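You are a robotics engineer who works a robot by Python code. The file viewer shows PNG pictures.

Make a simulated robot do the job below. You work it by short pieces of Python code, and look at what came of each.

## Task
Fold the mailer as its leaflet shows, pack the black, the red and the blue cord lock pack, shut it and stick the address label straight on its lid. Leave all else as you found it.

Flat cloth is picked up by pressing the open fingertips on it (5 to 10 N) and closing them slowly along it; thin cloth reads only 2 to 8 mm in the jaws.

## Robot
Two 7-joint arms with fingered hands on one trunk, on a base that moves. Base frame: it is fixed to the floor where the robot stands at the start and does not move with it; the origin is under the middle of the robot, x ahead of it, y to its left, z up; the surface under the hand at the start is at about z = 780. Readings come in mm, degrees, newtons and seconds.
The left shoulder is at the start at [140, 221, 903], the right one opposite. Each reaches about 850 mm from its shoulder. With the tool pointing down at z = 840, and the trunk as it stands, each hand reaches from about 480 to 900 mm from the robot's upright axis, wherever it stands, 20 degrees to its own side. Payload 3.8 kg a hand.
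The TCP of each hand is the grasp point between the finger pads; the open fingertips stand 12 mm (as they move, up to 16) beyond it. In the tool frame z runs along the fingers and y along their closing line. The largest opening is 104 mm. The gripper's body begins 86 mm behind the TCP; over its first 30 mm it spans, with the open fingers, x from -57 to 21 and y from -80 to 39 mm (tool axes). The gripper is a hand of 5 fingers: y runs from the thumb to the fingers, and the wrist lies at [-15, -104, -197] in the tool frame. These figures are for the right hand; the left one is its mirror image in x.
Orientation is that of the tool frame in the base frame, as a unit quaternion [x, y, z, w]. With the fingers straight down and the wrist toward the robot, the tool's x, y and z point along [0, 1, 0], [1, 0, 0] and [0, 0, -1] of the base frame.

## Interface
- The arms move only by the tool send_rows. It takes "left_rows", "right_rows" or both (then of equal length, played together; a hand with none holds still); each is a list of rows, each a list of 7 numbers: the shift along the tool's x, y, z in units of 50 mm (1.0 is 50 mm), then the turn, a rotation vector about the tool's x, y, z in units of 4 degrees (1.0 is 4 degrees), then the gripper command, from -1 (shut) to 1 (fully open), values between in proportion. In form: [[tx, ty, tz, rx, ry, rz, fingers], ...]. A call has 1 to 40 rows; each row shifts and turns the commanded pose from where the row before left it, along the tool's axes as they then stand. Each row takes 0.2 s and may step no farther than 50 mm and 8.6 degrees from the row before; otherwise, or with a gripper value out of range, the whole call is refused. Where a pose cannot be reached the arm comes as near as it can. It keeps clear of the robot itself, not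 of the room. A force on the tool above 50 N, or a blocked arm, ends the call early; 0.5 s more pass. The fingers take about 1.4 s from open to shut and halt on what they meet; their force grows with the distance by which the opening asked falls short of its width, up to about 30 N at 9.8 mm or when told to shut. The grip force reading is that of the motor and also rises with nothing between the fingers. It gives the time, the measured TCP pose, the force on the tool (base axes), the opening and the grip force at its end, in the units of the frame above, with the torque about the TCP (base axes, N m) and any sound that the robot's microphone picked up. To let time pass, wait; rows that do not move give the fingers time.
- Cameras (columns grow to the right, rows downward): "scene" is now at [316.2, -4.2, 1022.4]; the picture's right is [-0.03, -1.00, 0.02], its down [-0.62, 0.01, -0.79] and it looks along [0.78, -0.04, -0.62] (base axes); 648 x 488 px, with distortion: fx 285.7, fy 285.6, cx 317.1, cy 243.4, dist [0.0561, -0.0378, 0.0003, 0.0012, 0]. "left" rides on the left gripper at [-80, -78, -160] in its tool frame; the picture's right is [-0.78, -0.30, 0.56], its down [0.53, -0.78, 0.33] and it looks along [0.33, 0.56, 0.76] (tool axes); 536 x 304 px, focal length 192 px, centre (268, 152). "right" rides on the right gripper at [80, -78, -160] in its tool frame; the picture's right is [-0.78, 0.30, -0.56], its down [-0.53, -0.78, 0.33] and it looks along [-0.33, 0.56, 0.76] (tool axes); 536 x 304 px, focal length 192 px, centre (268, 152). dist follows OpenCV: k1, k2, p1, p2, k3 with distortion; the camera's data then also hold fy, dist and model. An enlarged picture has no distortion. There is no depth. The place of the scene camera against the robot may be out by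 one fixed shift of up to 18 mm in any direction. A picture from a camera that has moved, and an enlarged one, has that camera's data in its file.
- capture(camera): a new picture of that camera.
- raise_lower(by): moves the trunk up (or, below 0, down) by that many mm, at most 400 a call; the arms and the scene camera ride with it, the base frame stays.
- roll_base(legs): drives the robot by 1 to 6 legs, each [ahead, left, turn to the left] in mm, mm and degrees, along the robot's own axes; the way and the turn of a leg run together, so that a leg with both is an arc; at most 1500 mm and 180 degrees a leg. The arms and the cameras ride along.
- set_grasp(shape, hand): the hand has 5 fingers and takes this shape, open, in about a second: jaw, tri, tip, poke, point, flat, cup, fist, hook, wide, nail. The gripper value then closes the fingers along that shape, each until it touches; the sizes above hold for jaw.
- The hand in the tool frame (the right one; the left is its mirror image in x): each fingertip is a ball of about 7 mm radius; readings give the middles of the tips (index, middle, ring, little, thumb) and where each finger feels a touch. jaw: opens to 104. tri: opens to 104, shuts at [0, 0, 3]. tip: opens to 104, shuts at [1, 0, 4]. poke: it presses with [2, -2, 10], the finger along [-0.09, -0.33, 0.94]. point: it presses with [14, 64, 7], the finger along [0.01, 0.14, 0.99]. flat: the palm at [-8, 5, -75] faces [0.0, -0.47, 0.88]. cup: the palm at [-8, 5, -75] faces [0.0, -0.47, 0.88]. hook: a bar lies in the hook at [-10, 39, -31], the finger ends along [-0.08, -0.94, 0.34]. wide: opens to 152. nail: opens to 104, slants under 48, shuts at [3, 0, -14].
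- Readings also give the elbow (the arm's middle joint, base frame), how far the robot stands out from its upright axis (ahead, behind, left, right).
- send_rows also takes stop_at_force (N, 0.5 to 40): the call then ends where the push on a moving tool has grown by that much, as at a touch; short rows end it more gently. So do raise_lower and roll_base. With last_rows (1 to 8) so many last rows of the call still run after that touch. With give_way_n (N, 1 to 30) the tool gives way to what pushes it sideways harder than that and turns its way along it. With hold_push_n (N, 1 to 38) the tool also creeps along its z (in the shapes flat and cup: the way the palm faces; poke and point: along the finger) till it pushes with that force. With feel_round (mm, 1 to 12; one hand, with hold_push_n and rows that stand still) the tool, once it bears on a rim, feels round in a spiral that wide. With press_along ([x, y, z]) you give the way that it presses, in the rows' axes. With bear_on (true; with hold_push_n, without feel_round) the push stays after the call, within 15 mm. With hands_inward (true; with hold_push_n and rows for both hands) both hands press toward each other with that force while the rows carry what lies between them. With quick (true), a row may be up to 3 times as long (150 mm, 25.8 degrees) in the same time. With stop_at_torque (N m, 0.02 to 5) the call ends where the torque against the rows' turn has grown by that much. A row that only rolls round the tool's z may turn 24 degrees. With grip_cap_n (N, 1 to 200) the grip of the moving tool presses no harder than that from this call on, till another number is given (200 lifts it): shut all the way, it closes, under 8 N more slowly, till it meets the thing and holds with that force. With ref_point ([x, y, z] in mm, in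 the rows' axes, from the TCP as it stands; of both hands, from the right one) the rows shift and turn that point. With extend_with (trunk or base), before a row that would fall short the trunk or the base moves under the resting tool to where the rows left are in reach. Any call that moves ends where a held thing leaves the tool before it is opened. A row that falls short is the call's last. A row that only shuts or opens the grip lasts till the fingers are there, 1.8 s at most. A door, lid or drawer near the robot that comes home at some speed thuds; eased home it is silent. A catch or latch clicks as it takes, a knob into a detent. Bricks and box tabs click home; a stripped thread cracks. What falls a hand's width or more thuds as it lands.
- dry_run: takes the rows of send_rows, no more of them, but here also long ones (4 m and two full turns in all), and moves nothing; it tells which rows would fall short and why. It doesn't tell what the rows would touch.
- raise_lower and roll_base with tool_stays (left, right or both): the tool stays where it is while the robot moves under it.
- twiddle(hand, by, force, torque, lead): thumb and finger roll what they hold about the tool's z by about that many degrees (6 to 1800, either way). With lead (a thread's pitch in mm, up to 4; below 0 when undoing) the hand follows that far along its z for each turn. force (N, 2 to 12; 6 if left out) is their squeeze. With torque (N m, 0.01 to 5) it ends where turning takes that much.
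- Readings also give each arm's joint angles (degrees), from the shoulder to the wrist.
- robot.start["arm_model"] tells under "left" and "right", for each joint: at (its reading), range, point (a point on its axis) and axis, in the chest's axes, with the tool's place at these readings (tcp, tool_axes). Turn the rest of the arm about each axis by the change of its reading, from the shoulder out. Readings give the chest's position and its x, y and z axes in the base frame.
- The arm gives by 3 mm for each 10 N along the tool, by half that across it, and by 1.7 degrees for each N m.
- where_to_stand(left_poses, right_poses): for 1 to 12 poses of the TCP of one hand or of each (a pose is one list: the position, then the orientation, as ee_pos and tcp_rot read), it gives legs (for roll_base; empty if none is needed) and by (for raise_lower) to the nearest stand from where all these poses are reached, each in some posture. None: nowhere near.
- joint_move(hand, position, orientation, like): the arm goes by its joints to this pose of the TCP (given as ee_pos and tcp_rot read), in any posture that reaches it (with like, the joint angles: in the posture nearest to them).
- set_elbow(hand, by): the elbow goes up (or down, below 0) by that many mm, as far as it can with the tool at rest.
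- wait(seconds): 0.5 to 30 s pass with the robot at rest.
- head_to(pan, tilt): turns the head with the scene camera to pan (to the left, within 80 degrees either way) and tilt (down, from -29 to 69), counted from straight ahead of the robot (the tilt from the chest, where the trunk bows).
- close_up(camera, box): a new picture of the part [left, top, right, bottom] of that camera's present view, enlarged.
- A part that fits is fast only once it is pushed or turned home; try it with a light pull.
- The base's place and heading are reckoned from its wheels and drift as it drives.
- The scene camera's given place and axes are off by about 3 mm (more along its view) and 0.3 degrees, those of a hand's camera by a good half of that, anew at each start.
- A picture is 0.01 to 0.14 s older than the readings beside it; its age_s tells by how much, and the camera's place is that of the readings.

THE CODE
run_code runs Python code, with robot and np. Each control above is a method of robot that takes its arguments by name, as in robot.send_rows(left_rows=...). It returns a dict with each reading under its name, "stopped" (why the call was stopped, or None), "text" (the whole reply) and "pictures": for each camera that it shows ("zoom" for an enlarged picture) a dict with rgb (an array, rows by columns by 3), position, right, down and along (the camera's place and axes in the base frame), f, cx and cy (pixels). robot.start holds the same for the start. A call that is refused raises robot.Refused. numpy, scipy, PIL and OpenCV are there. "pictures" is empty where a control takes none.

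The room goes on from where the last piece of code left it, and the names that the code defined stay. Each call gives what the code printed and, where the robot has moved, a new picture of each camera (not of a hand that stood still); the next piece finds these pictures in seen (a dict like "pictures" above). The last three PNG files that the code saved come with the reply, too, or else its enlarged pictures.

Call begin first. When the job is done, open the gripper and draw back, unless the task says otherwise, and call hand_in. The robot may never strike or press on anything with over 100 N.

Request:
begin()

```text
The code runs in /workdir/runs/start0.
t: 0.0
left_ee_pos: [526.7, 192.3, 999.5]
left_tcp_rot: [0.708, 0.707, 0.001, 0.0]
left_contact_force: [0.2, -0.1, -0.3]
left_torque: [0.0, 0.03, -0.01]
left_grip_width: 103.8
left_gripper_force: 0.0
left_shape: jaw
left_fingertips: [[-5.6, 58.1, 2.8], [10.9, 58.4, 4.0], [28.1, 59.3, 0.9], [42.7, 56.9, -18.8], [0.0, -58.7, 1.8]]
left_joint angles: [129.8, 48.9, -49.2, 109.2, 80.9, -115.2, 52.5]
left_elbow: [342.0, 427.7, 966.3]
right_ee_pos: [429.9, -256.6, 1008.3]
right_tcp_rot: [0.707, 0.707, -0.001, 0.0]
right_contact_force: [-0.1, -0.4, -0.4]
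right_torque: [-0.02, 0.01, 0.03]
right_grip_width: 103.5
right_gripper_force: 0.0
right_shape: jaw
right_fingertips: [[6.0, 58.1, 3.1], [-11.2, 58.9, 3.4], [-28.3, 59.2, -0.1], [-43.1, 56.9, -18.8], [0.7, -58.7, 2.0]]
right_joint angles: [44.3, 115.6, 35.8, 121.2, 117.2, -88.4, 43.1]
right_elbow: [122.4, -477.6, 1048.1]
trunk travel left (down, up): [-25.0, 431.0]
robot x, y, heading: [-1.9, -0.9, -0.3]
stands out: [603.0, 316.0, 505.0, 555.0]
chest position: [104.1, 1.1, 921.9]
chest axes: [[0.8861, 0.0, -0.4634], [0.0, 1.0, 0.0], [0.4634, 0.0, 0.8861]]
head pan, tilt: [-2.2, 10.7]
at 0 s; pictures: scene, right, left
```

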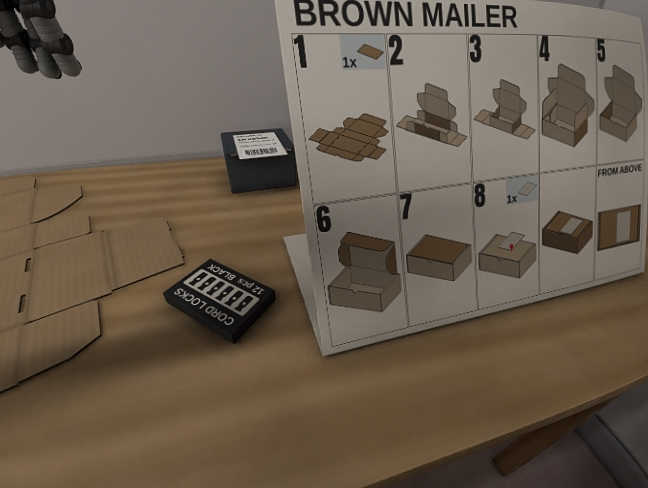

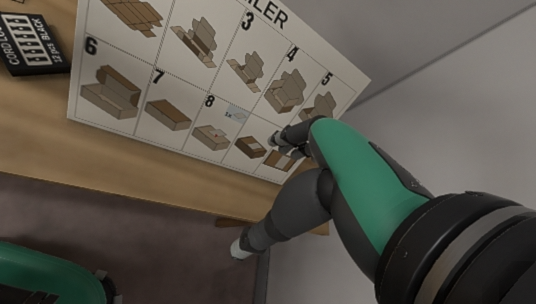

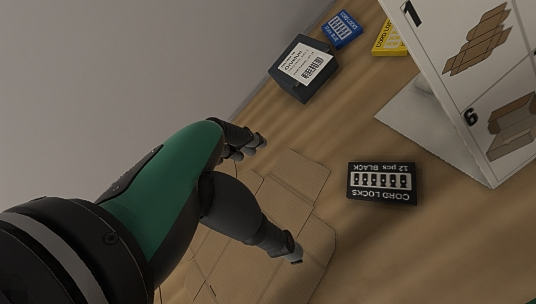

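```python
from PIL import Image
import cv2
def save(p,name):
    Image.fromarray(np.asarray(p['rgb']).astype(np.uint8)).save(name)
r=robot.close_up(camera='scene',box=[290,20,470,200]); save(r['pictures']['zoom'],'a.png'); print(r['pictures']['zoom']['rgb'].shape)
r=robot.close_up(camera='scene',box=[460,20,648,190]); save(r['pictures']['zoom'],'b.png')
r=robot.close_up(camera='scene',box=[300,170,490,350]); save(r['pictures']['zoom'],'c.png')
print(robot.start.keys()); print(robot.start['arm_model'])
print({k:v for k,v in r['pictures']['zoom'].items() if k!='rgb'})
```

```text
(488, 648, 3)
dict_keys(['stopped', 'text', 't', 'left_ee_pos', 'left_tcp_rot', 'left_contact_force', 'left_torque', 'left_grip_width', 'left_gripper_force', 'left_shape', 'left_fingertips', 'left_joint angles', 'left_elbow', 'right_ee_pos', 'right_tcp_rot', 'right_contact_force', 'right_torque', 'right_grip_width', 'right_gripper_force', 'right_shape', 'right_fingertips', 'right_joint angles', 'right_elbow', 'trunk travel left (down, up)', 'robot x, y, heading', 'stands out', 'chest position', 'chest axes', 'head pan, tilt', 'pictures', 'arm_model'])
{'left': {'at': [129.8, 48.92, -49.19, 109.2, 80.87, -115.17, 52.45], 'range': [[-66.0, 170.0], [-23.0, 147.0], [-147.0, 147.0], [2.0, 144.0], [-164.0, 164.0], [-115.0, 115.0], [-172.0, 172.0]], 'point': [[39.6, 152.1, 0.1], [39.6, 221.1, 0.1], [83.8, 287.2, 37.0], [187.5, 426.5, 148.7], [186.4, 367.4, 240.3], [153.5, 207.4, 392.1], [203.2, 207.4, 368.5]], 'axis': [[0.0, -1.0, 0.0], [-0.6404, 0.0, 0.768], [-0.5047, -0.7538, -0.4208], [0.8631, -0.4295, -0.2658], [0.1474, 0.7175, -0.6807], [-0.34, -0.6096, -0.7161], [-0.9033, -0.0001, 0.4289]], 'slides': [False, False, False, False, False, False, False], 'tcp': [337.4, 192.4, 265.7], 'tool_axes': [[-0.0002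, 1.0, -0.0001], [0.8862, 0.0002, 0.4633], [0.4633, 0.0, -0.8862]]}, 'right': {'at': [44.26, 115.61, 35.82, 121.2, 117.21, -88.42, 43.14], 'range': [[-66.0, 170.0], [-23.0, 147.0], [-147.0, 147.0], [2.0, 144.0], [-164.0, 164.0], [-115.0, 115.0], [-172.0, 172.0]], 'point': [[39.6, -152.1, 0.1], [39.6, -221.1, 0.1], [13.1, -300.1, 27.2], [-42.3, -476.9, 118.4], [-11.2, -424.1, 208.6], [64.1, -271.7, 353.0], [113.8, -271.7, 329.4]], 'axis': [[0.0, -1.0, 0.0], [-0.716, 0.0, -0.6981], [-0.3018, -0.9017, 0.3095], [-0.9295, 0.3505, 0.1149], [0.3377, 0.6835, 0.6471], [0.2931, -0.7297, 0.6177], [0.9034, 0.0, -0.4288]], 'slides': [False, False, False, False, False, False, False], 'tcp': [248.1, -256.7, 226.6], 'tool_axes': [[0.0001, 1.0, 0.0001], [0.8861, -0.0001, 0.4635], [0.4635, 0.0, -0.8861]]}}
{'position': array([ 316.2,   -4.2, 1022.4]), 'right': array([-0.0336, -0.9993,  0.0176]), 'down': array([-0.6192,  0.007 , -0.7852]), 'along': array([ 0.7845, -0.0372, -0.619 ]), 'f': 778.1, 'cx': 115.9, 'cy': 199.1, 'age_s': 0.032}
at 0 s; pictures: a.png, b.png, c.png
```

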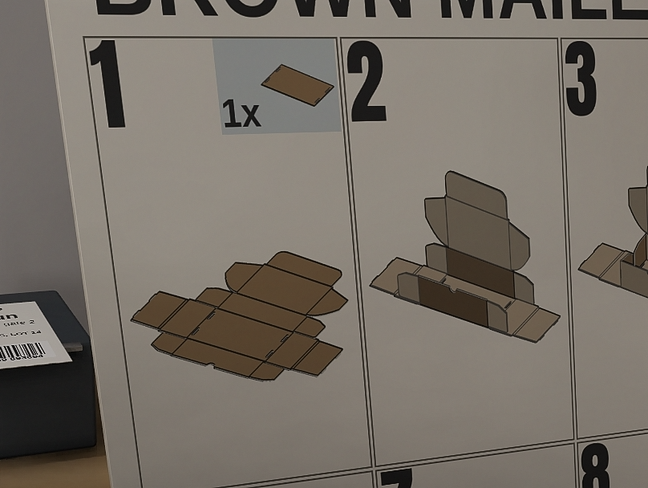

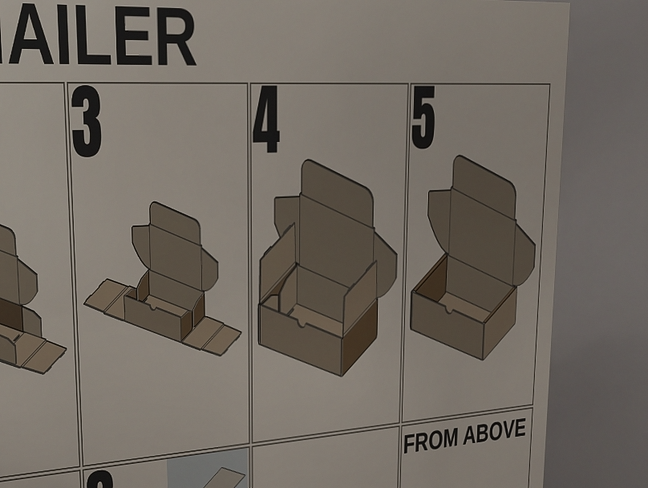

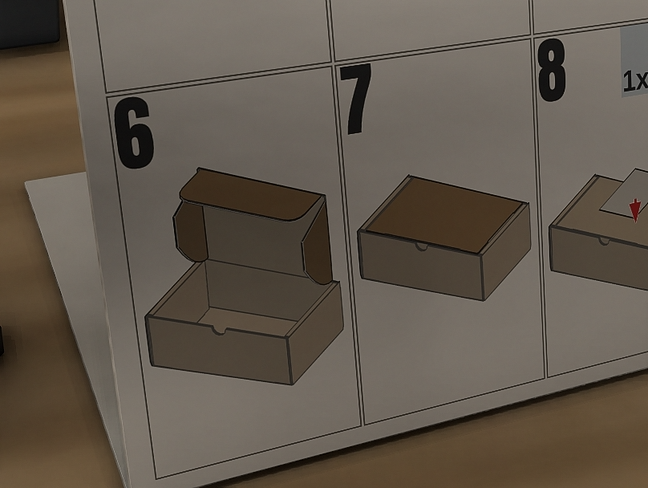

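```python
def zoom(box,name,cam='scene'):
    r=robot.close_up(camera=cam,box=[int(b) for b in box]); p=r['pictures']['zoom']; save(p,name); return p
zoom([300,100,395,175],'a.png');zoom([385,75,475,155],'b.png');zoom([460,70,550,150],'c.png')
```

```text
at 0 s; pictures: a.png, b.png, c.png
```

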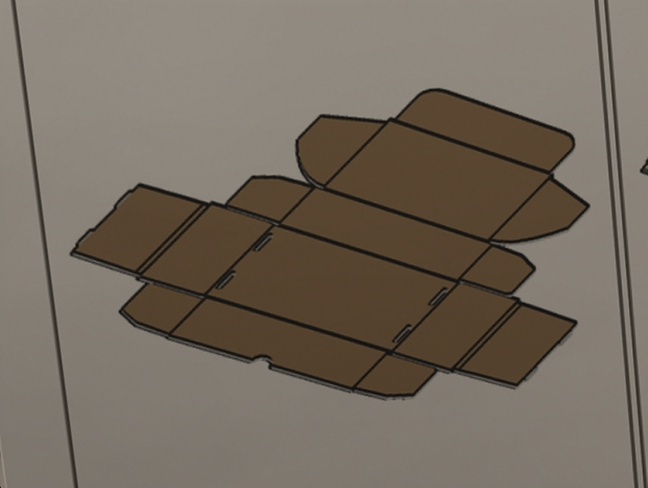

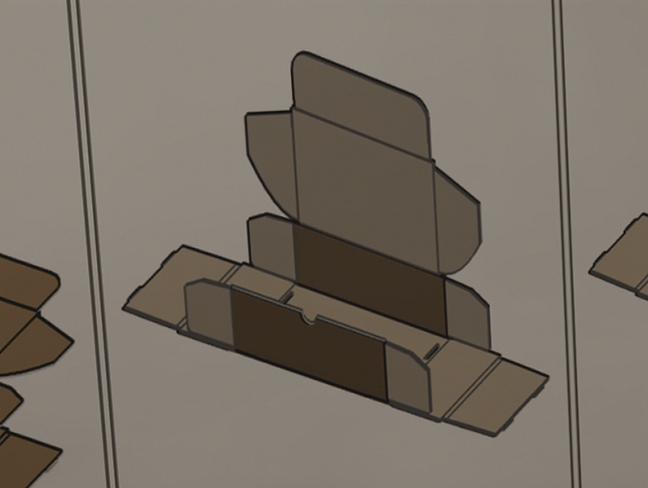

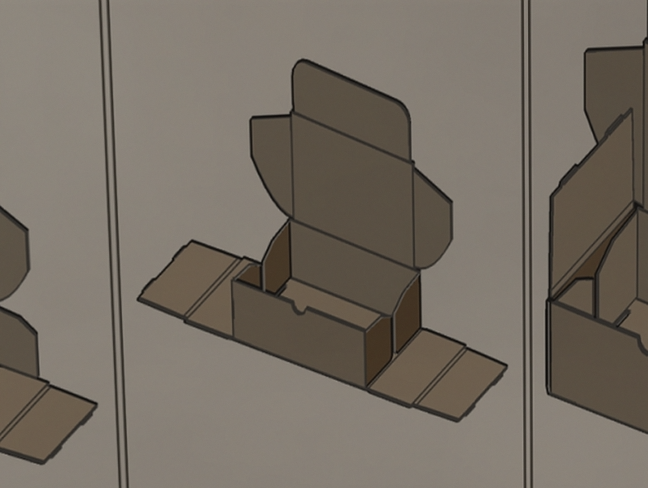

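```python
zoom([530,55,648,155],'a.png');zoom([465,170,570,290],'b.png');zoom([535,160,648,270],'c.png')
```

```text
at 0 s; pictures: a.png, b.png, c.png
```

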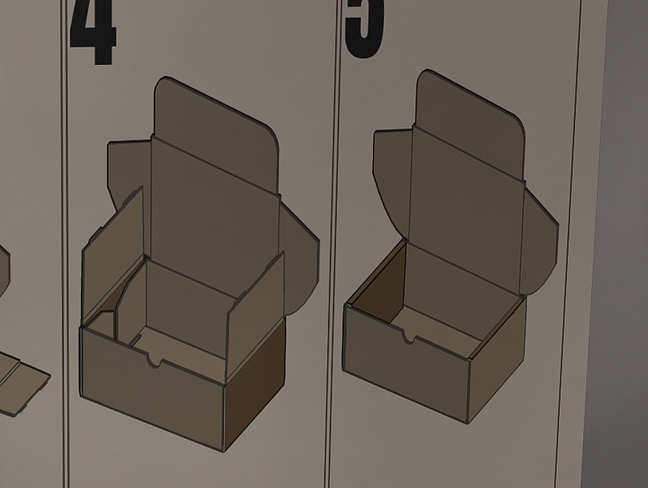

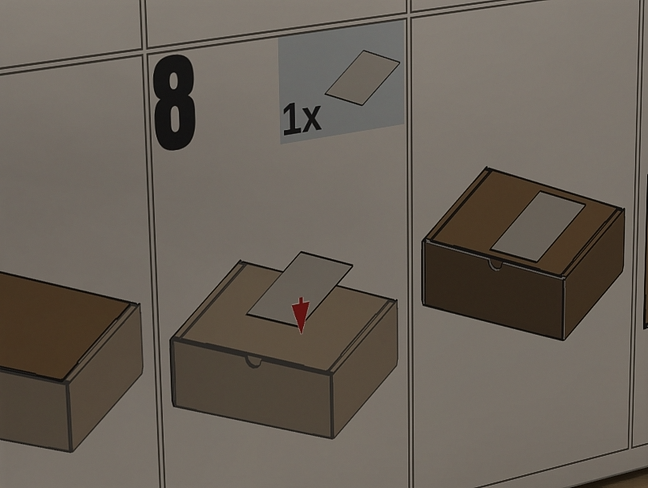

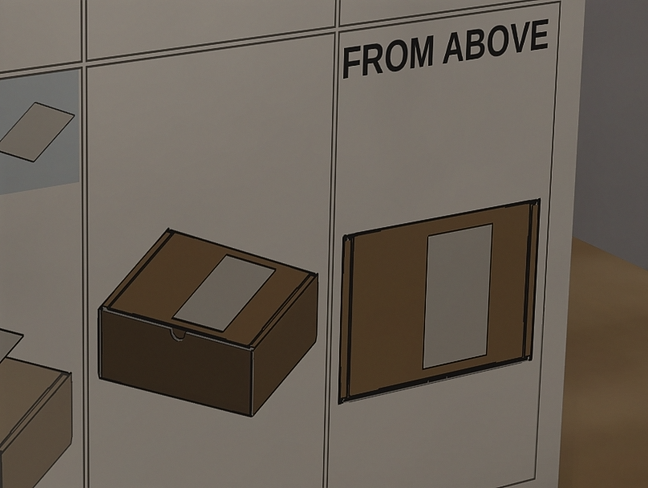

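```python
r=robot.head_to(pan=35,tilt=20); print(r['text'])
save(r['pictures']['scene'],'a.png') if 'scene' in r['pictures'] else None
print({k:v for k,v in r['pictures']['scene'].items() if k!='rgb'})
```

```text
t: 1.4
left_ee_pos: [526.7, 192.3, 999.5]
left_tcp_rot: [0.708, 0.707, 0.001, 0.0]
left_contact_force: [-0.4, 0.3, -0.8]
left_torque: [-0.02, 0.01, -0.02]
left_grip_width: 103.8
left_gripper_force: 0.1
left_shape: jaw
left_fingertips: [[-5.6, 58.1, 2.8], [10.9, 58.4, 4.0], [28.1, 59.3, 0.9], [42.7, 56.9, -18.8], [0.0, -58.7, 1.8]]
left_joint angles: [129.8, 48.9, -49.2, 109.2, 80.9, -115.2, 52.5]
left_elbow: [342.0, 427.7, 966.3]
right_ee_pos: [429.9, -256.6, 1008.3]
right_tcp_rot: [0.707, 0.707, -0.001, 0.0]
right_contact_force: [-0.5, -0.5, -0.7]
right_torque: [0.02, 0.02, 0.01]
right_grip_width: 103.5
right_gripper_force: 0.0
right_shape: jaw
right_fingertips: [[6.0, 58.1, 3.1], [-11.2, 58.9, 3.4], [-28.3, 59.2, -0.1], [-43.1, 56.9, -18.8], [0.7, -58.7, 2.0]]
right_joint angles: [44.3, 115.6, 35.8, 121.2, 117.2, -88.4, 43.1]
right_elbow: [122.4, -477.6, 1048.1]
trunk travel left (down, up): [-25.0, 431.0]
robot x, y, heading: [-1.9, -0.9, -0.3]
stands out: [603.0, 316.0, 505.0, 555.0]
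chest position: [104.1, 1.1, 921.9]
chest axes: [[0.8861, 0.0, -0.4634], [0.0, 1.0, 0.0], [0.4634, 0.0, 0.8861]]
head pan, tilt: [35.0, 20.0]
Traceback (most recent call last):
  File "code4", line 3, in <module>
    print({k:v for k,v in r['pictures']['scene'].items() if k!='rgb'})
                          ~~~~~~~~~~~~~^^^^^^^^^
KeyError: 'scene'
at 1 s; pictures: scene
```

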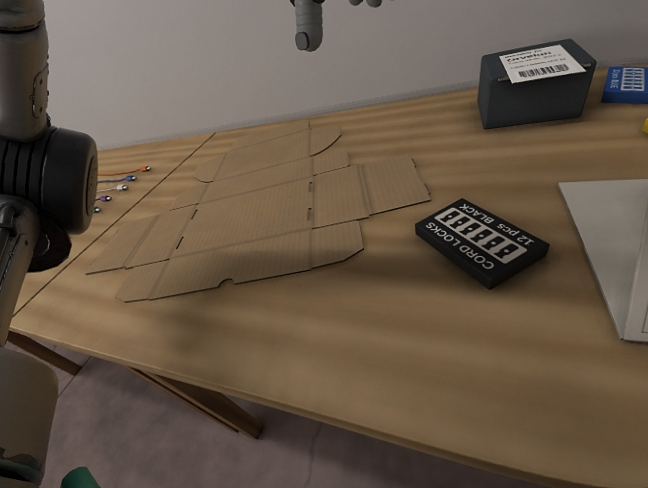

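```python
print({k:v for k,v in seen['scene'].items() if k!='rgb'})
S0=seen['scene']
r=robot.raise_lower(by=300); print(r['text'])
def cap(cam='scene'):
    return robot.capture(camera=cam)['pictures'][cam]
robot.head_to(pan=15,tilt=40); p=cap(); save(p,'a.png'); S1=p
print({k:v for k,v in p.items() if k!='rgb'})
```

```text
{'position': array([ 289.6,   63.1, 1015.9]), 'right': array([ 0.5084, -0.819 , -0.2659]), 'down': array([-0.6841, -0.1966, -0.7023]), 'along': array([ 0.523 ,  0.539 , -0.6603]), 'f': 285.7, 'cx': 317.1, 'cy': 243.4, 'fy': 285.6, 'dist': array([ 0.0561, -0.0378,  0.0003,  0.0012,  0.    ]), 'model': 'radial', 'age_s': 0.027}
t: 5.6
left_ee_pos: [527.3, 192.5, 1299.9]
left_tcp_rot: [0.707, 0.707, -0.002, 0.0]
left_contact_force: [0.7, -0.3, 0.8]
left_torque: [-0.01, 0.02, 0.01]
left_grip_width: 103.8
left_gripper_force: 0.2
left_shape: jaw
left_fingertips: [[-5.6, 58.1, 2.8], [10.9, 58.4, 4.0], [28.1, 59.3, 0.9], [42.7, 56.9, -18.8], [0.0, -58.7, 1.8]]
left_joint angles: [89.4, 36.9, -42.2, 94.0, 58.4, -109.6, 38.0]
left_elbow: [270.6, 380.6, 1257.7]
right_ee_pos: [431.5, -256.3, 1306.5]
right_tcp_rot: [0.707, 0.707, 0.0, 0.001]
right_contact_force: [0.1, -0.4, 0.6]
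right_torque: [0.03, 0.02, 0.03]
right_grip_width: 103.5
right_gripper_force: 0.0
right_shape: jaw
right_fingertips: [[6.0, 58.1, 3.1], [-11.2, 58.9, 3.4], [-28.3, 59.2, -0.1], [-43.1, 56.9, -18.8], [0.7, -58.7, 2.0]]
right_joint angles: [1.8, 127.0, 30.2, 112.6, 112.6, -67.6, 39.2]
right_elbow: [51.6, -445.5, 1440.0]
trunk travel left (down, up): [-325.0, 131.0]
robot x, y, heading: [-1.8, -0.9, -0.3]
stands out: [603.0, 316.0, 461.0, 526.0]
chest position: [-17.1, -0.7, 1254.7]
chest axes: [[0.9989, 0.0, -0.0473], [0.0, 1.0, 0.0001], [0.0473, -0.0001, 0.9989]]
head pan, tilt: [35.0, 20.0]
{'position': array([ 115.4,   25.5, 1381.2]), 'right': array([ 0.2587, -0.9659, -0.0122]), 'down': array([-0.6543, -0.1659, -0.7378]), 'along': array([ 0.7106,  0.1989, -0.6749]), 'f': 285.7, 'cx': 317.1, 'cy': 243.4, 'fy': 285.6, 'dist': array([ 0.0561, -0.0378,  0.0003,  0.0012,  0.    ]), 'model': 'radial', 'age_s': 0.021}
at 7 s; pictures: scene, right, left, a.png
```

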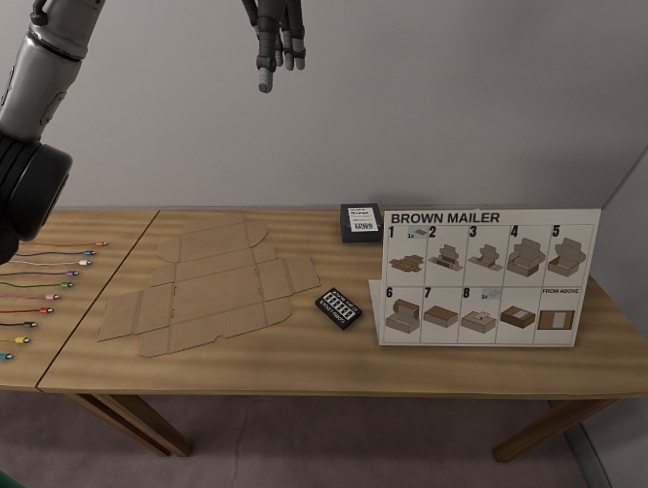

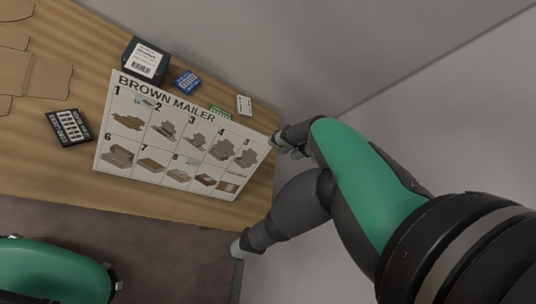

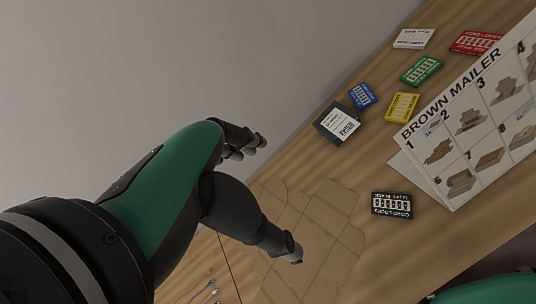

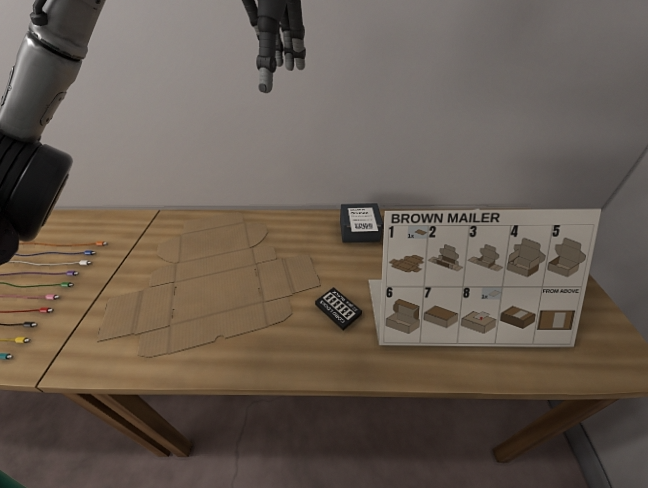

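```python
from scipy.spatial.transform import Rotation as Rot
np.set_printoptions(precision=1,suppress=True,linewidth=160)
def ray(p,u,v):
    fy=p.get('fy',p['f'])
    if 'dist' in p and p['dist'] is not None:
        K=np.array([[p['f'],0,p['cx']],[0,fy,p['cy']],[0,0,1.]])
        x,y=cv2.undistortPoints(np.array([[[u,v]]],float),K,np.array(p['dist'],float))[0,0]
    else:
        x=(u-p['cx'])/p['f']; y=(v-p['cy'])/fy
    d=x*np.array(p['right'])+y*np.array(p['down'])+np.array(p['along'])
    return np.array(p['position'],float),d/np.linalg.norm(d)
def onz(p,u,v,z=780):
    o,d=ray(p,u,v); return o+d*(z-o[2])/d[2]
def proj(p,X):
    X=np.atleast_2d(np.array(X,float))-np.array(p['position'])
    c=np.stack([X@np.array(p['right']),X@np.array(p['down']),X@np.array(p['along'])],1)
    fy=p.get('fy',p['f'])
    K=np.array([[p['f'],0,p['cx']],[0,fy,p['cy']],[0,0,1.]])
    dist=np.array(p['dist'],float) if p.get('dist') is not None else np.zeros(5)
    uv=cv2.projectPoints(c,np.zeros(3),np.zeros(3),K,dist)[0][:,0]
    return uv if len(uv)>1 else uv[0]
def tri(*obs):
    A=np.zeros((3,3));b=np.zeros(3);R=[]
    for p,u,v in obs:
        o,d=ray(p,u,v);M=np.eye(3)-np.outer(d,d);A+=M;b+=M@o;R.append((o,M))
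    X=np.linalg.solve(A,b); return X,[round(float(np.linalg.norm(M@(X-o))),1) for o,M in R]
def ortho(p,x0,x1,y0,y1,z=780,s=2):
    # top view: image up=+x, left=+y ; pixel (c,r): y=y1-c/s, x=x1-r/s
    W=int((y1-y0)*s);H=int((x1-x0)*s)
    c,r=np.meshgrid(np.arange(W),np.arange(H))
    X=np.stack([x1-r/s,y1-c/s,np.full(c.shape,z)],-1).reshape(-1,3)
    uv=proj(p,X).reshape(H,W,2).astype(np.float32)
    return cv2.remap(np.asarray(p['rgb']).astype(np.uint8),uv[...,0],uv[...,1],cv2.INTER_CUBIC)
Z1=zoom([85,200,335,370],'a.png')
L1=seen['left'];R1=seen['right']
Z2=zoom([300,10,536,150],'b.png','left')
Z3=zoom([100,20,300,140],'c.png','right')
for nm,(u,v) in dict(edgeL=(38,388),edgeR=(640,395),farL=(159,211),leafL=(381,345),leafR=(575,346),black=(338,308)).items(): print(nm,onz(S1,u,v))
```

```text
edgeL [192.9 637.2 780. ]
edgeR [ 480.1 -520.1  780. ]
farL [775.1 791.3 780. ]
leafL [459.9 -21.6 780. ]
leafR [ 566.6 -427.2  780. ]
black [530.9  90.6 780. ]
at 7 s; pictures: a.png, b.png, c.png
```

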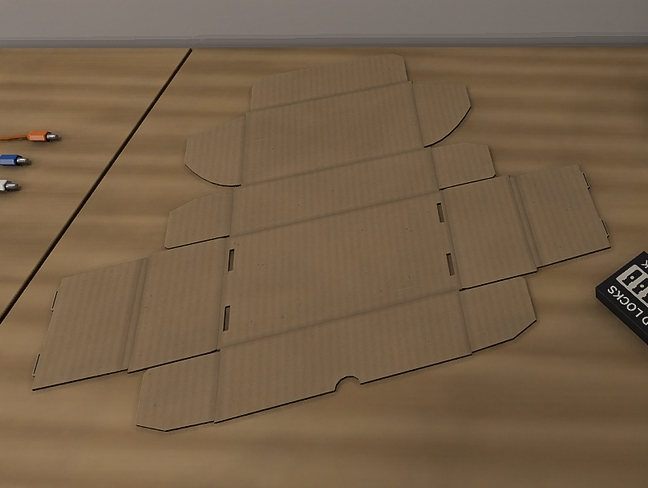

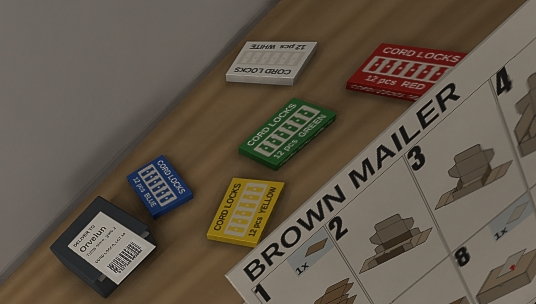

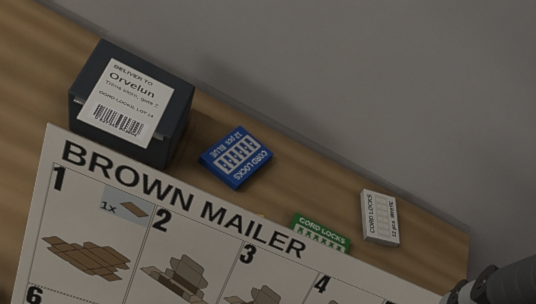

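```python
im=ortho(Z1,250,850,50,650,z=782,s=1.6); Image.fromarray(im).save('a.png')
pts=dict(baseFL=(219,350),baseFR=(460,290),baseBR=(440,189),baseBL=(230,236),frontL=(215,422),frontR=(472,354),backL=(241,186),backR=(431,148),lidL=(247,113),lidR=(411,82),tuckL=(252,87),tuckR=(405,57),LendF=(33,389),LendB=(61,277),RendF=(610,247),RendB=(580,165))
P={k:onz(Z1,*v,z=782) for k,v in pts.items()}
for k,v in P.items(): print(k,v)
print(tri((Z1,610,247),(S0,431,200)),tri((Z1,33,389),(S0,86,274)),tri((Z1,460,290),(S0,312,228)))
```

```text
baseFL [383.4 463.  782. ]
baseFR [499.4 276.8 782. ]
baseBR [619.  350.9 782. ]
baseBL [502.7 535.2 782. ]
frontL [323.1 423.7 782. ]
frontR [437.4 239.1 782. ]
backL [568.5 567.3 782. ]
backR [677.2 388.2 782. ]
lidL [679.2 634.9 782. ]
lidR [785.1 465.2 782. ]
tuckL [725.7 659.2 782. ]
tuckR [832.7 496.7 782. ]
LendF [308.9 597.  782. ]
LendB [414.9 666.3 782. ]
RendF [586.9 149.7 782. ]
RendB [693.  212.2 782. ]
(array([592.2, 152. , 774.7]), [0.9, 0.9]) (array([311.5, 604.8, 773.8]), [0.1, 0.1]) (array([499.3, 277.2, 781.4]), [0.5, 0.5])
at 7 s; pictures: a.png
```

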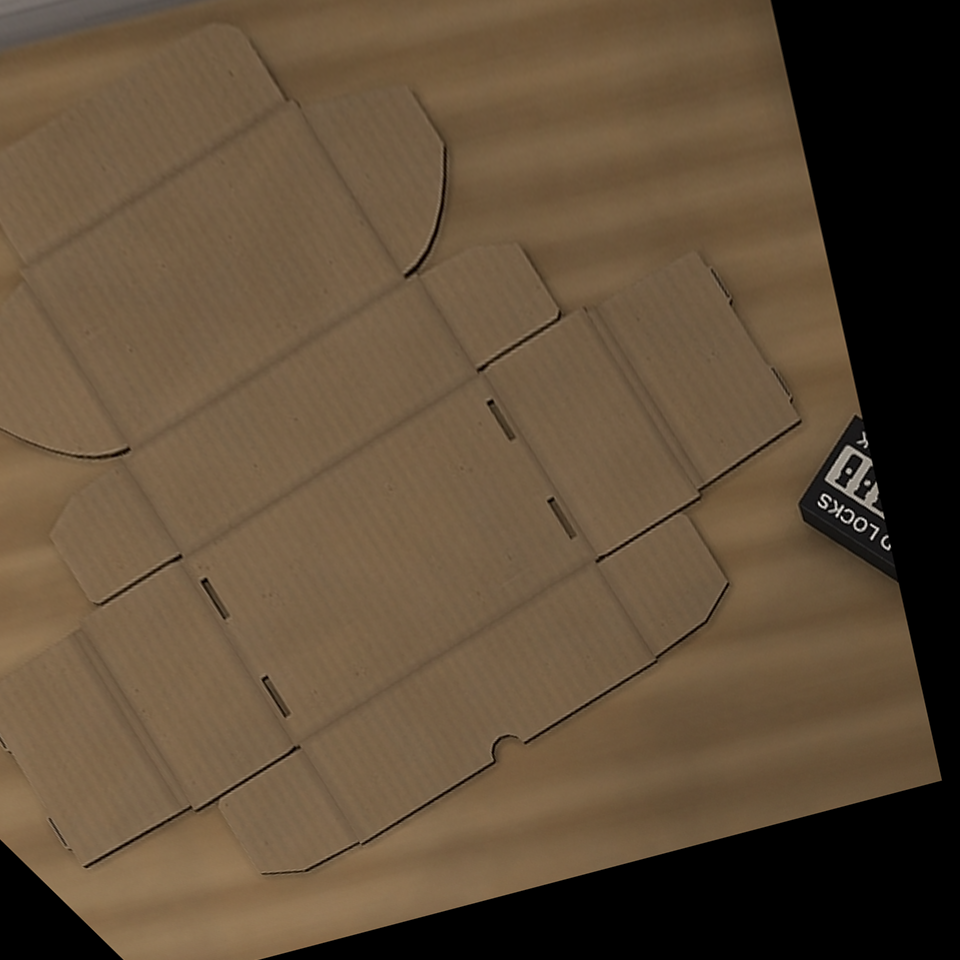

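```python
import time
print('feet',onz(S1,185,455,0),onz(S1,165,455,0),onz(S1,497,460,0))
print('base',tri((R1,108,268),(L1,432,293)), onz(R1,105,270,300),onz(R1,10,238,300))
KEYS=['ee_pos','tcp_rot','contact_force','torque','grip_width','gripper_force']
ST={}
def upd(r,show=True,hands=('left','right')):
    ST.update({k:v for k,v in r.items() if k not in('pictures','text')})
    if show:
        print('t',r.get('t'),'stopped:',r.get('stopped'))
        for h in hands: print(' ',h,*[r.get(h+'_'+k) for k in KEYS])
        for l in r['text'].split('\n'):
            k=l.split(':')[0]
            if not any(k==h+'_'+x for h in('left','right') for x in KEYS+['shape','fingertips','joint angles','elbow']) and k not in('t','trunk travel left (down, up)','robot x, y, heading','stands out','chest position','chest axes','head pan, tilt'): print('  >>',l)
    return r
r=upd(robot.roll_base(legs=[[-20,85,0],[0,0,32]])); print(r['robot x, y, heading'])
robot.head_to(pan=0,tilt=42)
```

```text
feet [250.7 618.2   0. ] [230.2 694.7   0. ] [ 546.8 -556.9    0. ]
base (array([ 551.2,  -48.3, 2527.4]), [146.0, 146.0]) [ 217.3 -182.2  300. ] [223.5 150.4 300. ]
t 9.5 stopped: None
  left [322.7, 527.6, 1300.5] [0.483, 0.876, 0.0, 0.001] [-0.2, 0.1, -0.4] [-0.03, 0.01, 0.0] 103.8 0.1
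  right [480.9, 96.2, 1307.4] [0.481, 0.877, 0.0, 0.001] [-0.2, -0.1, -0.7] [-0.01, 0.02, -0.04] 103.5 0.0
[-19.0, 81.5, 32.0]
at 11 s; pictures: scene, right, left
```

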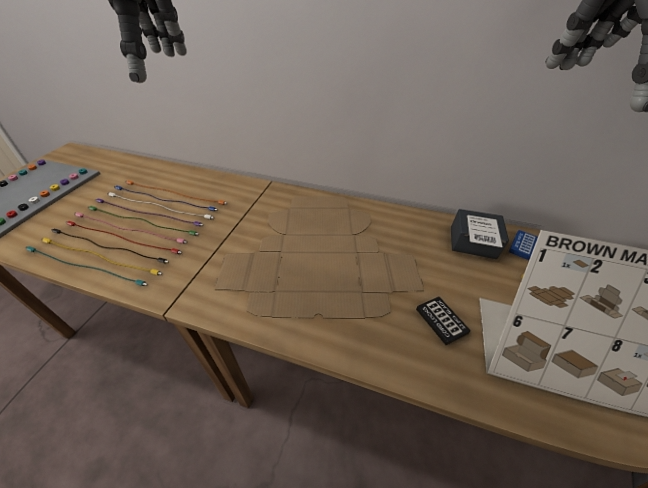

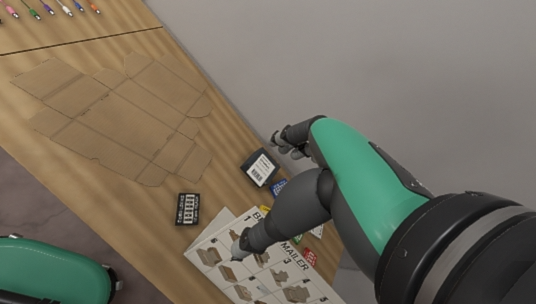

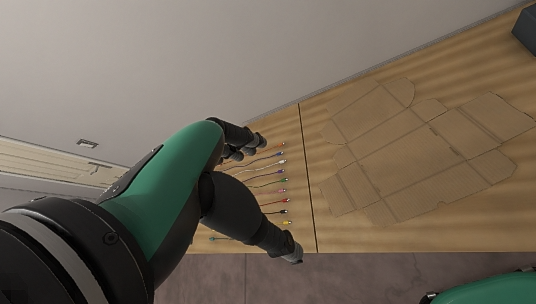

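```python
TH=np.radians(32.0); RW=Rot.from_euler('z',TH).as_matrix(); OW=np.array([501.,406.5,0])
def w2b(p): return RW@np.array(p,float)+OW
def b2w(p): return RW.T@(np.array(p,float)-OW)
R0=np.array([[0,1,0],[1,0,0],[0,0,-1.]]).T   # columns tool x,y,z in work frame (down, wrist to the robot)
def rot(ax,deg):
    a={'u':[1,0,0],'v':[0,1,0],'z':[0,0,1]}[ax] if isinstance(ax,str) else np.array(ax,float)/np.linalg.norm(ax)
    return Rot.from_rotvec(np.radians(deg)*np.array(a,float)).as_matrix()
def pose(h):
    return b2w(ST[h+'_ee_pos']), RW.T@Rot.from_quat(ST[h+'_tcp_rot']).as_matrix()
def tips(h):
    p,R=pose(h); return np.array(ST[h+'_fingertips'])@R.T+p
def force(h): return RW.T@np.array(ST[h+'_contact_force'])
GR={'left':1.0,'right':1.0}
def mkrows(p,R,wps,g0,step=25,ang=6,n=None):
    # wps: list of (p,R,g)
    rows=[]
    for i,(p1,R1,g1) in enumerate(wps):
        p1=np.array(p1,float); rv=Rot.from_matrix(R.T@R1).as_rotvec()
        k=n[i] if n is not None else max(1,int(np.ceil(max(np.linalg.norm(p1-p)/step,np.degrees(np.linalg.norm(rv))/ang))))
        dp=(p1-p)/k; dR=Rot.from_rotvec(rv/k).as_matrix()
        for j in range(k):
            rows.append([*(R.T@dp/50),*(np.degrees(rv/k)/4),float(np.clip(g0+(g1-g0)*(j+1)/k,-1,1))])
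            R=R@dR
        p=p1;R=R1;g0=g1
    return [[float(x) for x in r] for r in rows]
def nsteps(p,R,wps,step,ang):
    out=[]
    for p1,R1,g in wps:
        out.append(max(1,int(np.ceil(max(np.linalg.norm(np.array(p1)-p)/step,np.degrees(Rot.from_matrix(R.T@R1).magnitude())/ang)))));p=np.array(p1,float);R=R1
    return out
def status(hands=('left','right')):
    for h in hands:
        p,R=pose(h); print(' ',h,ST[h+'_shape'],'p',p,'F',force(h),'w',ST[h+'_grip_width'],'gf',ST[h+'_gripper_force'],'idx',tips(h)[0],'th',tips(h)[4])
def extra(r):
    if r.get('stopped'): print('STOPPED:',r['stopped'])
    for l in r['text'].split('\n'):
        k=l.split(':')[0]
        if not any(k==h+'_'+x for h in('left','right') for x in KEYS+['shape','fingertips','joint angles','elbow']) and k not in('t','trunk travel left (down, up)','robot x, y, heading','stands out','chest position','chest axes','head pan, tilt'): print('  >>',l)
def do(r,show=True,hands=('left','right')):
    upd(r,False); extra(r)
    if show: status(hands)
    return r
def norm_wps(h,wps):
    p,R=pose(h);g=GR[h];out=[]
    for w in wps:
        p=np.array(w[0],float) if w[0] is not None else p
        R=w[1] if len(w)>1 and w[1] is not None else R
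        g=w[2] if len(w)>2 and w[2] is not None else g
        out.append((p,R,g))
    return out
def move(left=None,right=None,step=30,ang=7,show=True,dry=False,**kw):
    W={h:norm_wps(h,w) for h,w in(('left',left),('right',right)) if w is not None}
    ns=[nsteps(*pose(h),w,step,ang) for h,w in W.items()]
    n=list(np.max(ns,0))
    rows={h:mkrows(*pose(h),w,GR[h],n=n) for h,w in W.items()}
    N=sum(n)
    if dry:
        r=robot.dry_run(**{h+'_rows':rows[h][:40] for h in rows}); print(r['text']); return r
    for i in range(0,N,40):
        r=robot.send_rows(**{h+'_rows':rows[h][i:i+40] for h in rows},**kw)
        for h in rows: GR[h]=rows[h][min(i+40,N)-1][6]
        do(r,False)
        if r.get('stopped'): break
    if show: status(list(W))
    return r
def grip(h,g,n=1,**kw):
    GR[h]=g; return do(robot.send_rows(**{h+'_rows':[[0,0,0,0,0,0,g]]*n},**kw),True,[h])
def shape(h,s):
    GR[h]=1.0; return do(robot.set_grasp(shape=s,hand=h),False)
for s in ['nail','tip','poke','point','flat','hook','fist','tri','jaw']:
    shape('right',s); print(s,'open',ST['right_fingertips'])
    for g in ([0,-0.3,-0.6,-0.8,-1] if s in('nail','tip') else [-1]):
        GR['right']=g; r=do(robot.send_rows(right_rows=[[0,0,0,0,0,0,g]]),False); print('   ',g,ST['right_grip_width'],ST['right_fingertips'])
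grip('right',1)
```

```text
nail open [[0.6, 58.2, 1.8], [-8.4, -3.2, -42.9], [-24.9, -7.4, -51.2], [-36.8, -9.1, -56.0], [0.7, -58.7, 2.0]]
  >> left_mean force: [-0.13, -0.13, 0.02]
  >> right_mean force: [0.09, -0.14, 0.06]
  >> right joints allow a turn about the tool's z of: [80.0, -130.0]
    0 53.0 [[1.6, 30.1, -10.9], [-8.5, -4.0, -47.3], [-25.3, -7.2, -56.2], [-35.5, -7.9, -62.0], [-0.1, -31.9, -10.6]]
  >> left_mean force: [0.06, -0.1, -0.05]
  >> right_mean force: [0.04, -0.1, -0.06]
  >> right joints allow a turn about the tool's z of: [80.0, -130.0]
    -0.3 35.6 [[1.9, 24.5, -14.2], [-9.1, -4.8, -47.2], [-24.8, -7.4, -54.5], [-36.7, -8.0, -62.1], [1.5, -25.9, -14.4]]
  >> left_mean force: [0.0, 0.1, 0.22]
  >> right_mean force: [-0.11, 0.22, -0.07]
  >> right joints allow a turn about the tool's z of: [80.0, -130.0]
    -0.6 21.8 [[2.7, 17.7, -13.4], [-9.1, -4.8, -47.2], [-24.8, -7.4, -54.5], [-36.7, -8.0, -62.1], [1.5, -19.0, -15.2]]
  >> left_mean force: [0.13, -0.22, 0.01]
  >> right_mean force: [-0.12, 0.3, 0.11]
  >> right joints allow a turn about the tool's z of: [80.0, -130.0]
    -0.8 10.5 [[3.6, 12.6, -12.7], [-9.1, -4.8, -47.2], [-24.8, -7.4, -54.5], [-35.4, -7.7, -61.4], [2.2, -12.6, -14.7]]
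  >> left_mean force: [0.08, 0.06, 0.15]
  >> right_mean force: [-0.22, -0.15, 0.11]
  >> right joints allow a turn about the tool's z of: [80.0, -130.0]
    -1 0.0 [[3.6, 5.0, -13.8], [-9.1, -4.8, -47.2], [-24.8, -7.4, -54.5], [-35.4, -7.7, -61.4], [2.0, -6.3, -15.2]]
tip open [[0.1, 51.9, 4.2], [-9.1, -4.8, -47.2], [-24.3, -7.0, -56.3], [-35.4, -7.7, -61.4], [0.3, -55.8, 3.2]]
  >> left_mean force: [0.08, -0.04, -0.14]
  >> right_mean force: [-0.09, 0.05, 0.14]
  >> right joints allow a turn about the tool's z of: [80.0, -130.0]
    0 50.8 [[0.1, 31.6, 3.4], [-9.1, -4.8, -47.2], [-24.3, -6.9, -55.1], [-36.0, -8.5, -60.7], [-0.3, -34.3, 3.5]]
  >> left_mean force: [0.17, 0.03, -0.05]
  >> right_mean force: [-0.12, -0.04, 0.06]
  >> right joints allow a turn about the tool's z of: [80.0, -130.0]
    -0.3 36.0 [[-0.2, 25.7, 3.0], [-9.1, -4.8, -47.2], [-24.5, -6.5, -55.7], [-36.7, -8.8, -62.1], [0.2, -26.4, 2.8]]
  >> left_mean force: [-0.03, -0.19, 0.16]
  >> right_mean force: [-0.14, -0.11, 0.09]
  >> right joints allow a turn about the tool's z of: [80.0, -130.0]
    -0.6 20.7 [[1.0, 13.2, 2.6], [-9.5, -4.5, -48.7], [-24.5, -6.5, -55.7], [-35.7, -8.0, -61.1], [0.0, -16.2, 2.2]]
  >> left_mean force: [0.06, 0.14, -0.05]
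  >> right_mean force: [-0.13, 0.02, -0.12]
  >> right joints allow a turn about the tool's z of: [80.0, -130.0]
    -0.8 10.8 [[1.1, 11.5, 3.9], [-8.6, -4.0, -46.7], [-25.8, -7.3, -55.0], [-35.2, -8.7, -61.4], [0.3, -13.2, 2.7]]
  >> left_mean force: [0.22, 0.14, -0.21]
  >> right_mean force: [-0.17, 0.0, -0.07]
  >> right joints allow a turn about the tool's z of: [80.0, -130.0]
    -1 0.0 [[3.9, 4.0, 3.7], [-9.4, -3.8, -50.3], [-24.8, -7.3, -58.1], [-35.2, -7.7, -64.2], [-2.1, -1.9, 2.8]]
poke open [[1.8, 1.2, 3.1], [-9.4, -4.6, -45.0], [-24.9, -8.4, -49.5], [-37.5, -7.8, -57.2], [14.3, 1.9, -36.9]]
  >> left_mean force: [0.27, 0.22, -0.09]
  >> right_mean force: [0.22, -0.2, 0.05]
  >> right joints allow a turn about the tool's z of: [80.0, -130.0]
    -1 0.0 [[1.8, 1.2, 3.1], [-8.5, -2.9, -46.6], [-25.5, -7.4, -55.1], [-37.0, -8.3, -60.9], [6.0, -2.7, -40.9]]
point open [[13.8, 64.2, -1.3], [-9.8, -7.3, -52.3], [-24.7, -11.7, -57.2], [-36.9, -9.7, -61.6], [17.8, 32.8, -27.2]]
  >> left_mean force: [0.17, 0.09, -0.02]
  >> right_mean force: [-0.09, 0.04, 0.0]
  >> right joints allow a turn about the tool's z of: [80.0, -130.0]
    -1 96.0 [[13.5, 60.8, 0.4], [-9.8, -6.7, -57.9], [-25.2, -10.2, -62.3], [-36.5, -9.3, -66.9], [18.2, 30.6, -26.5]]
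flat open [[11.8, 94.7, -21.6], [-10.8, 97.3, -11.5], [-32.3, 88.2, -14.1], [-57.2, 67.4, -29.1], [41.3, 56.5, -47.0]]
  >> left_mean force: [-0.08, -0.03, -0.22]
  >> right_mean force: [-0.02, -0.37, -0.07]
  >> right joints allow a turn about the tool's z of: [80.0, -130.0]
    -1 0.0 [[11.7, 96.0, -25.4], [-10.0, 102.3, -13.2], [-32.8, 97.4, -24.2], [-54.7, 76.5, -36.5], [41.4, 57.4, -47.3]]
hook open [[8.3, 35.0, -16.0], [-10.3, 40.0, -6.8], [-28.8, 35.7, -12.4], [-47.7, 23.9, -29.5], [49.0, 49.0, -41.7]]
  >> left_mean force: [0.1, 0.12, -0.19]
  >> right_mean force: [-0.05, 0.03, -0.09]
  >> right joints allow a turn about the tool's z of: [80.0, -130.0]
    -1 1.7 [[6.7, 3.1, -54.0], [-9.7, 2.5, -51.4], [-27.7, 0.4, -55.1], [-43.8, -1.9, -61.4], [39.7, 51.5, -44.2]]
fist open [[7.1, -5.1, -55.4], [-9.7, -8.0, -52.4], [-24.9, -10.1, -58.6], [-37.0, -10.2, -63.1], [20.8, 20.8, -19.9]]
  >> left_mean force: [0.08, -0.14, -0.27]
  >> right_mean force: [-0.28, 0.4, 0.12]
  >> right joints allow a turn about the tool's z of: [80.0, -130.0]
    -1 0.0 [[6.3, -5.7, -57.3], [-8.1, -7.2, -57.4], [-25.8, -9.9, -62.5], [-36.7, -10.0, -67.0], [20.0, 19.1, -19.7]]
tri open [[8.6, 55.0, 4.7], [-8.8, 53.5, 4.9], [-25.0, -9.4, -57.3], [-35.4, -9.2, -63.2], [2.6, -55.2, 2.8]]
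  >> left_mean force: [-0.12, -0.04, -0.22]
  >> right_mean force: [0.1, 0.15, 0.09]
  >> right joints allow a turn about the tool's z of: [80.0, -130.0]
    -1 0.0 [[8.7, 2.8, 4.0], [-9.3, 3.3, 3.7], [-25.1, -6.6, -54.9], [-35.9, -8.0, -62.6], [-0.2, -6.4, 2.7]]
jaw open [[6.4, 54.5, 3.4], [-9.3, 55.7, 5.1], [-28.7, 52.6, 2.4], [-43.7, 47.4, -14.5], [-0.1, -55.0, 2.7]]
  >> left_mean force: [0.05, -0.03, -0.04]
  >> right_mean force: [0.01, -0.01, -0.01]
  >> right joints allow a turn about the tool's z of: [80.0, -130.0]
    -1 0.2 [[6.1, 3.4, 3.8], [-10.9, 2.5, 4.7], [-27.3, 3.3, 0.8], [-43.2, 42.7, -12.2], [-0.3, -5.9, 2.8]]
  >> left_mean force: [0.06, -0.26, 0.17]
  >> right_mean force: [0.02, -0.01, 0.14]
  >> right joints allow a turn about the tool's z of: [80.0, -130.0]
  right jaw p [-182.9 -252.5 1307.5] F [ 0.6 -0.   0.8] w 101.7 gf 0.1 idx [-123.8 -245.8 1305.7] th [-242.4 -252.  1305.4]
at 52 s; pictures: scene
```

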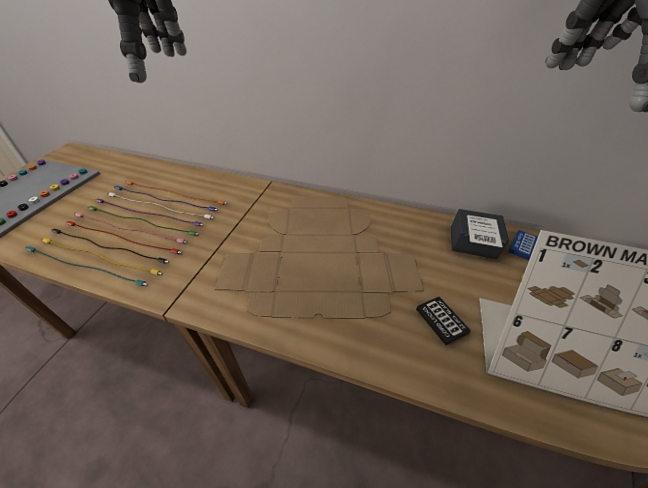

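```python
S2=seen['scene']
def W(p,u,v,z=782): return b2w(onz(p,u,v,z))
def triW(*o):
    X,e=tri(*o); return b2w(X),e
print('leaf topL',triW((S1,385,210),(S2,541,229)),'botL',triW((S1,381,345),(S2,488,373)))
print('leaf botR',W(S1,575,346),'topR',tri((S1,601,208),(R1,270,136))[0],triW((S1,601,208),(R1,270,136)))
print('black',W(S2,443,320,795),'disp',W(S2,480,232,830))
print('table front',W(S2,166,316),W(S2,540,444),'far',W(S2,271,182),W(S2,520,229))
print(b2w([ST['robot x, y, heading'][0],ST['robot x, y, heading'][1],0]), b2w(ST['right_elbow']), b2w(ST['left_elbow']))
def extra(r):
    if r.get('stopped'): print('STOPPED:',r['stopped'])
    for l in r['text'].split('\n'):
        k=l.split(':')[0]
        if 'joints allow a turn' in k or 'mean force' in k: continue
        if not any(k==h+'_'+x for h in('left','right') for x in KEYS+['shape','fingertips','joint angles','elbow']) and k not in('t','trunk travel left (down, up)','robot x, y, heading','stands out','chest position','chest axes','head pan, tilt'): print('  >>',l)
move(left=[([-100,200,1300],R0)],right=[([-100,-200,1300],R0)])
r=do(robot.raise_lower(by=-200)); print(r['chest position'],r['chest axes'], b2w(ST['right_elbow']), b2w(ST['left_elbow']))
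do(robot.head_to(pan=0,tilt=30),False)
```

```text
leaf topL (array([-121. , -380.6, 1043.1]), [0.1, 0.1]) botL (array([-259.1, -343.3,  774.9]), [0.3, 0.3])
leaf botR [-386.6 -739.7  782. ] topR [ 686.5 -351.6 1063.4] (array([-244.4, -741.2, 1063.4]), [15.0, 15.0])
black [-151.5 -281.   795. ] disp [ 105.5 -451.3  830. ]
table front [-135.8  356.2  782. ] [-381.1 -379.3  782. ] far [436.3 179.7 782. ] [ 172.2 -616.4  782. ]
[-613.2    0.     0. ] [-559.4 -443.9 1440. ] [-343.7  382.3 1262.4]
  left jaw p [-100.2  201.6 1299.9] F [-0.9  1.3  0.2] w 103.8 gf 0.0 idx [ -42.1  196.2 1297.2] th [-158.9  201.4 1298. ]
  right jaw p [-100.  -199.1 1300.4] F [-0.8  0.1  0. ] w 101.9 gf 0.2 idx [ -40.8 -192.8 1298.2] th [-159.5 -198.  1298.6]
  left jaw p [-101.8  201.3 1102.1] F [0.5 0.5 0. ] w 103.8 gf 0.2 idx [ -43.6  196.  1099.6] th [-160.5  201.1 1100. ]
  right jaw p [-102.  -201.3 1101.1] F [0.2 0.1 0.7] w 101.9 gf 0.2 idx [ -42.8 -195.1 1099.3] th [-161.5 -200.3 1099. ]
[21.5, 108.4, 1044.6] [[0.8121, 0.5128, -0.2782], [-0.5339, 0.8455, 0.0], [0.2352, 0.1486, 0.9605]] [-458.4 -423.  1235.6] [-306.4  418.2 1059.2]
at 58 s; pictures: scene, right, left
```

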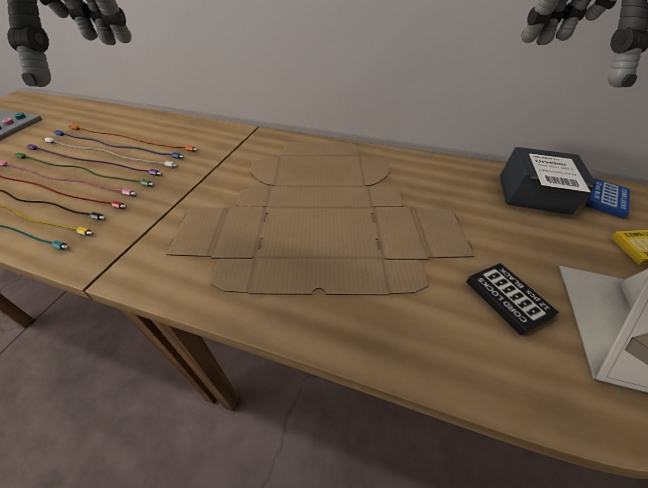

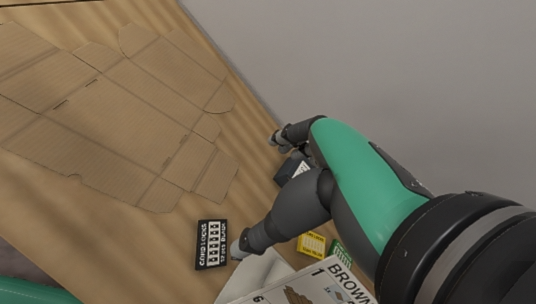

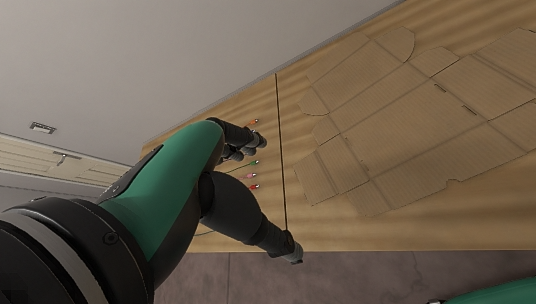

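```python
def orthoW(p,u0,u1,v0,v1,z=782,s=2,grid=50):
    Wd=int((v1-v0)*s);H=int((u1-u0)*s)
    c,r=np.meshgrid(np.arange(Wd),np.arange(H))
    X=np.stack([u1-r/s,v1-c/s,np.full(c.shape,z)],-1).reshape(-1,3)@RW.T+OW
    uv=proj(p,X).reshape(H,Wd,2).astype(np.float32)
    im=cv2.remap(np.asarray(p['rgb']).astype(np.uint8),uv[...,0],uv[...,1],cv2.INTER_CUBIC)
    if grid:
        for u in np.arange(np.ceil(u0/grid)*grid,u1,grid):
            y=int((u1-u)*s); cv2.line(im,(0,y),(8,y),(255,255,0),1); cv2.putText(im,str(int(u)),(10,y+4),0,0.4,(255,255,0),1)
            for v in np.arange(np.ceil(v0/grid)*grid,v1,grid): cv2.circle(im,(int((v1-v)*s),y),1,(0,255,255),-1)
        for v in np.arange(np.ceil(v0/grid)*grid,v1,grid):
            x=int((v1-v)*s); cv2.line(im,(x,0),(x,8),(255,255,0),1); cv2.putText(im,str(int(v)),(x-12,22),0,0.4,(255,255,0),1)
    return im
def bright(im,g=1.5): return np.clip(np.asarray(im).astype(float)*g,0,255).astype(np.uint8)
S3=seen['scene'];R3=seen['right'];L3=seen['left']
Z=zoom([155,125,485,310],'a.png'); Z3s=Z
Image.fromarray(bright(orthoW(Z,-180,360,-300,300,s=1.8),1.3)).save('a.png')
zoom([300,240,440,310],'b.png'); zoom([380,195,490,275],'c.png')
```

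```text
at 58 s; pictures: a.png, b.png, c.png
```

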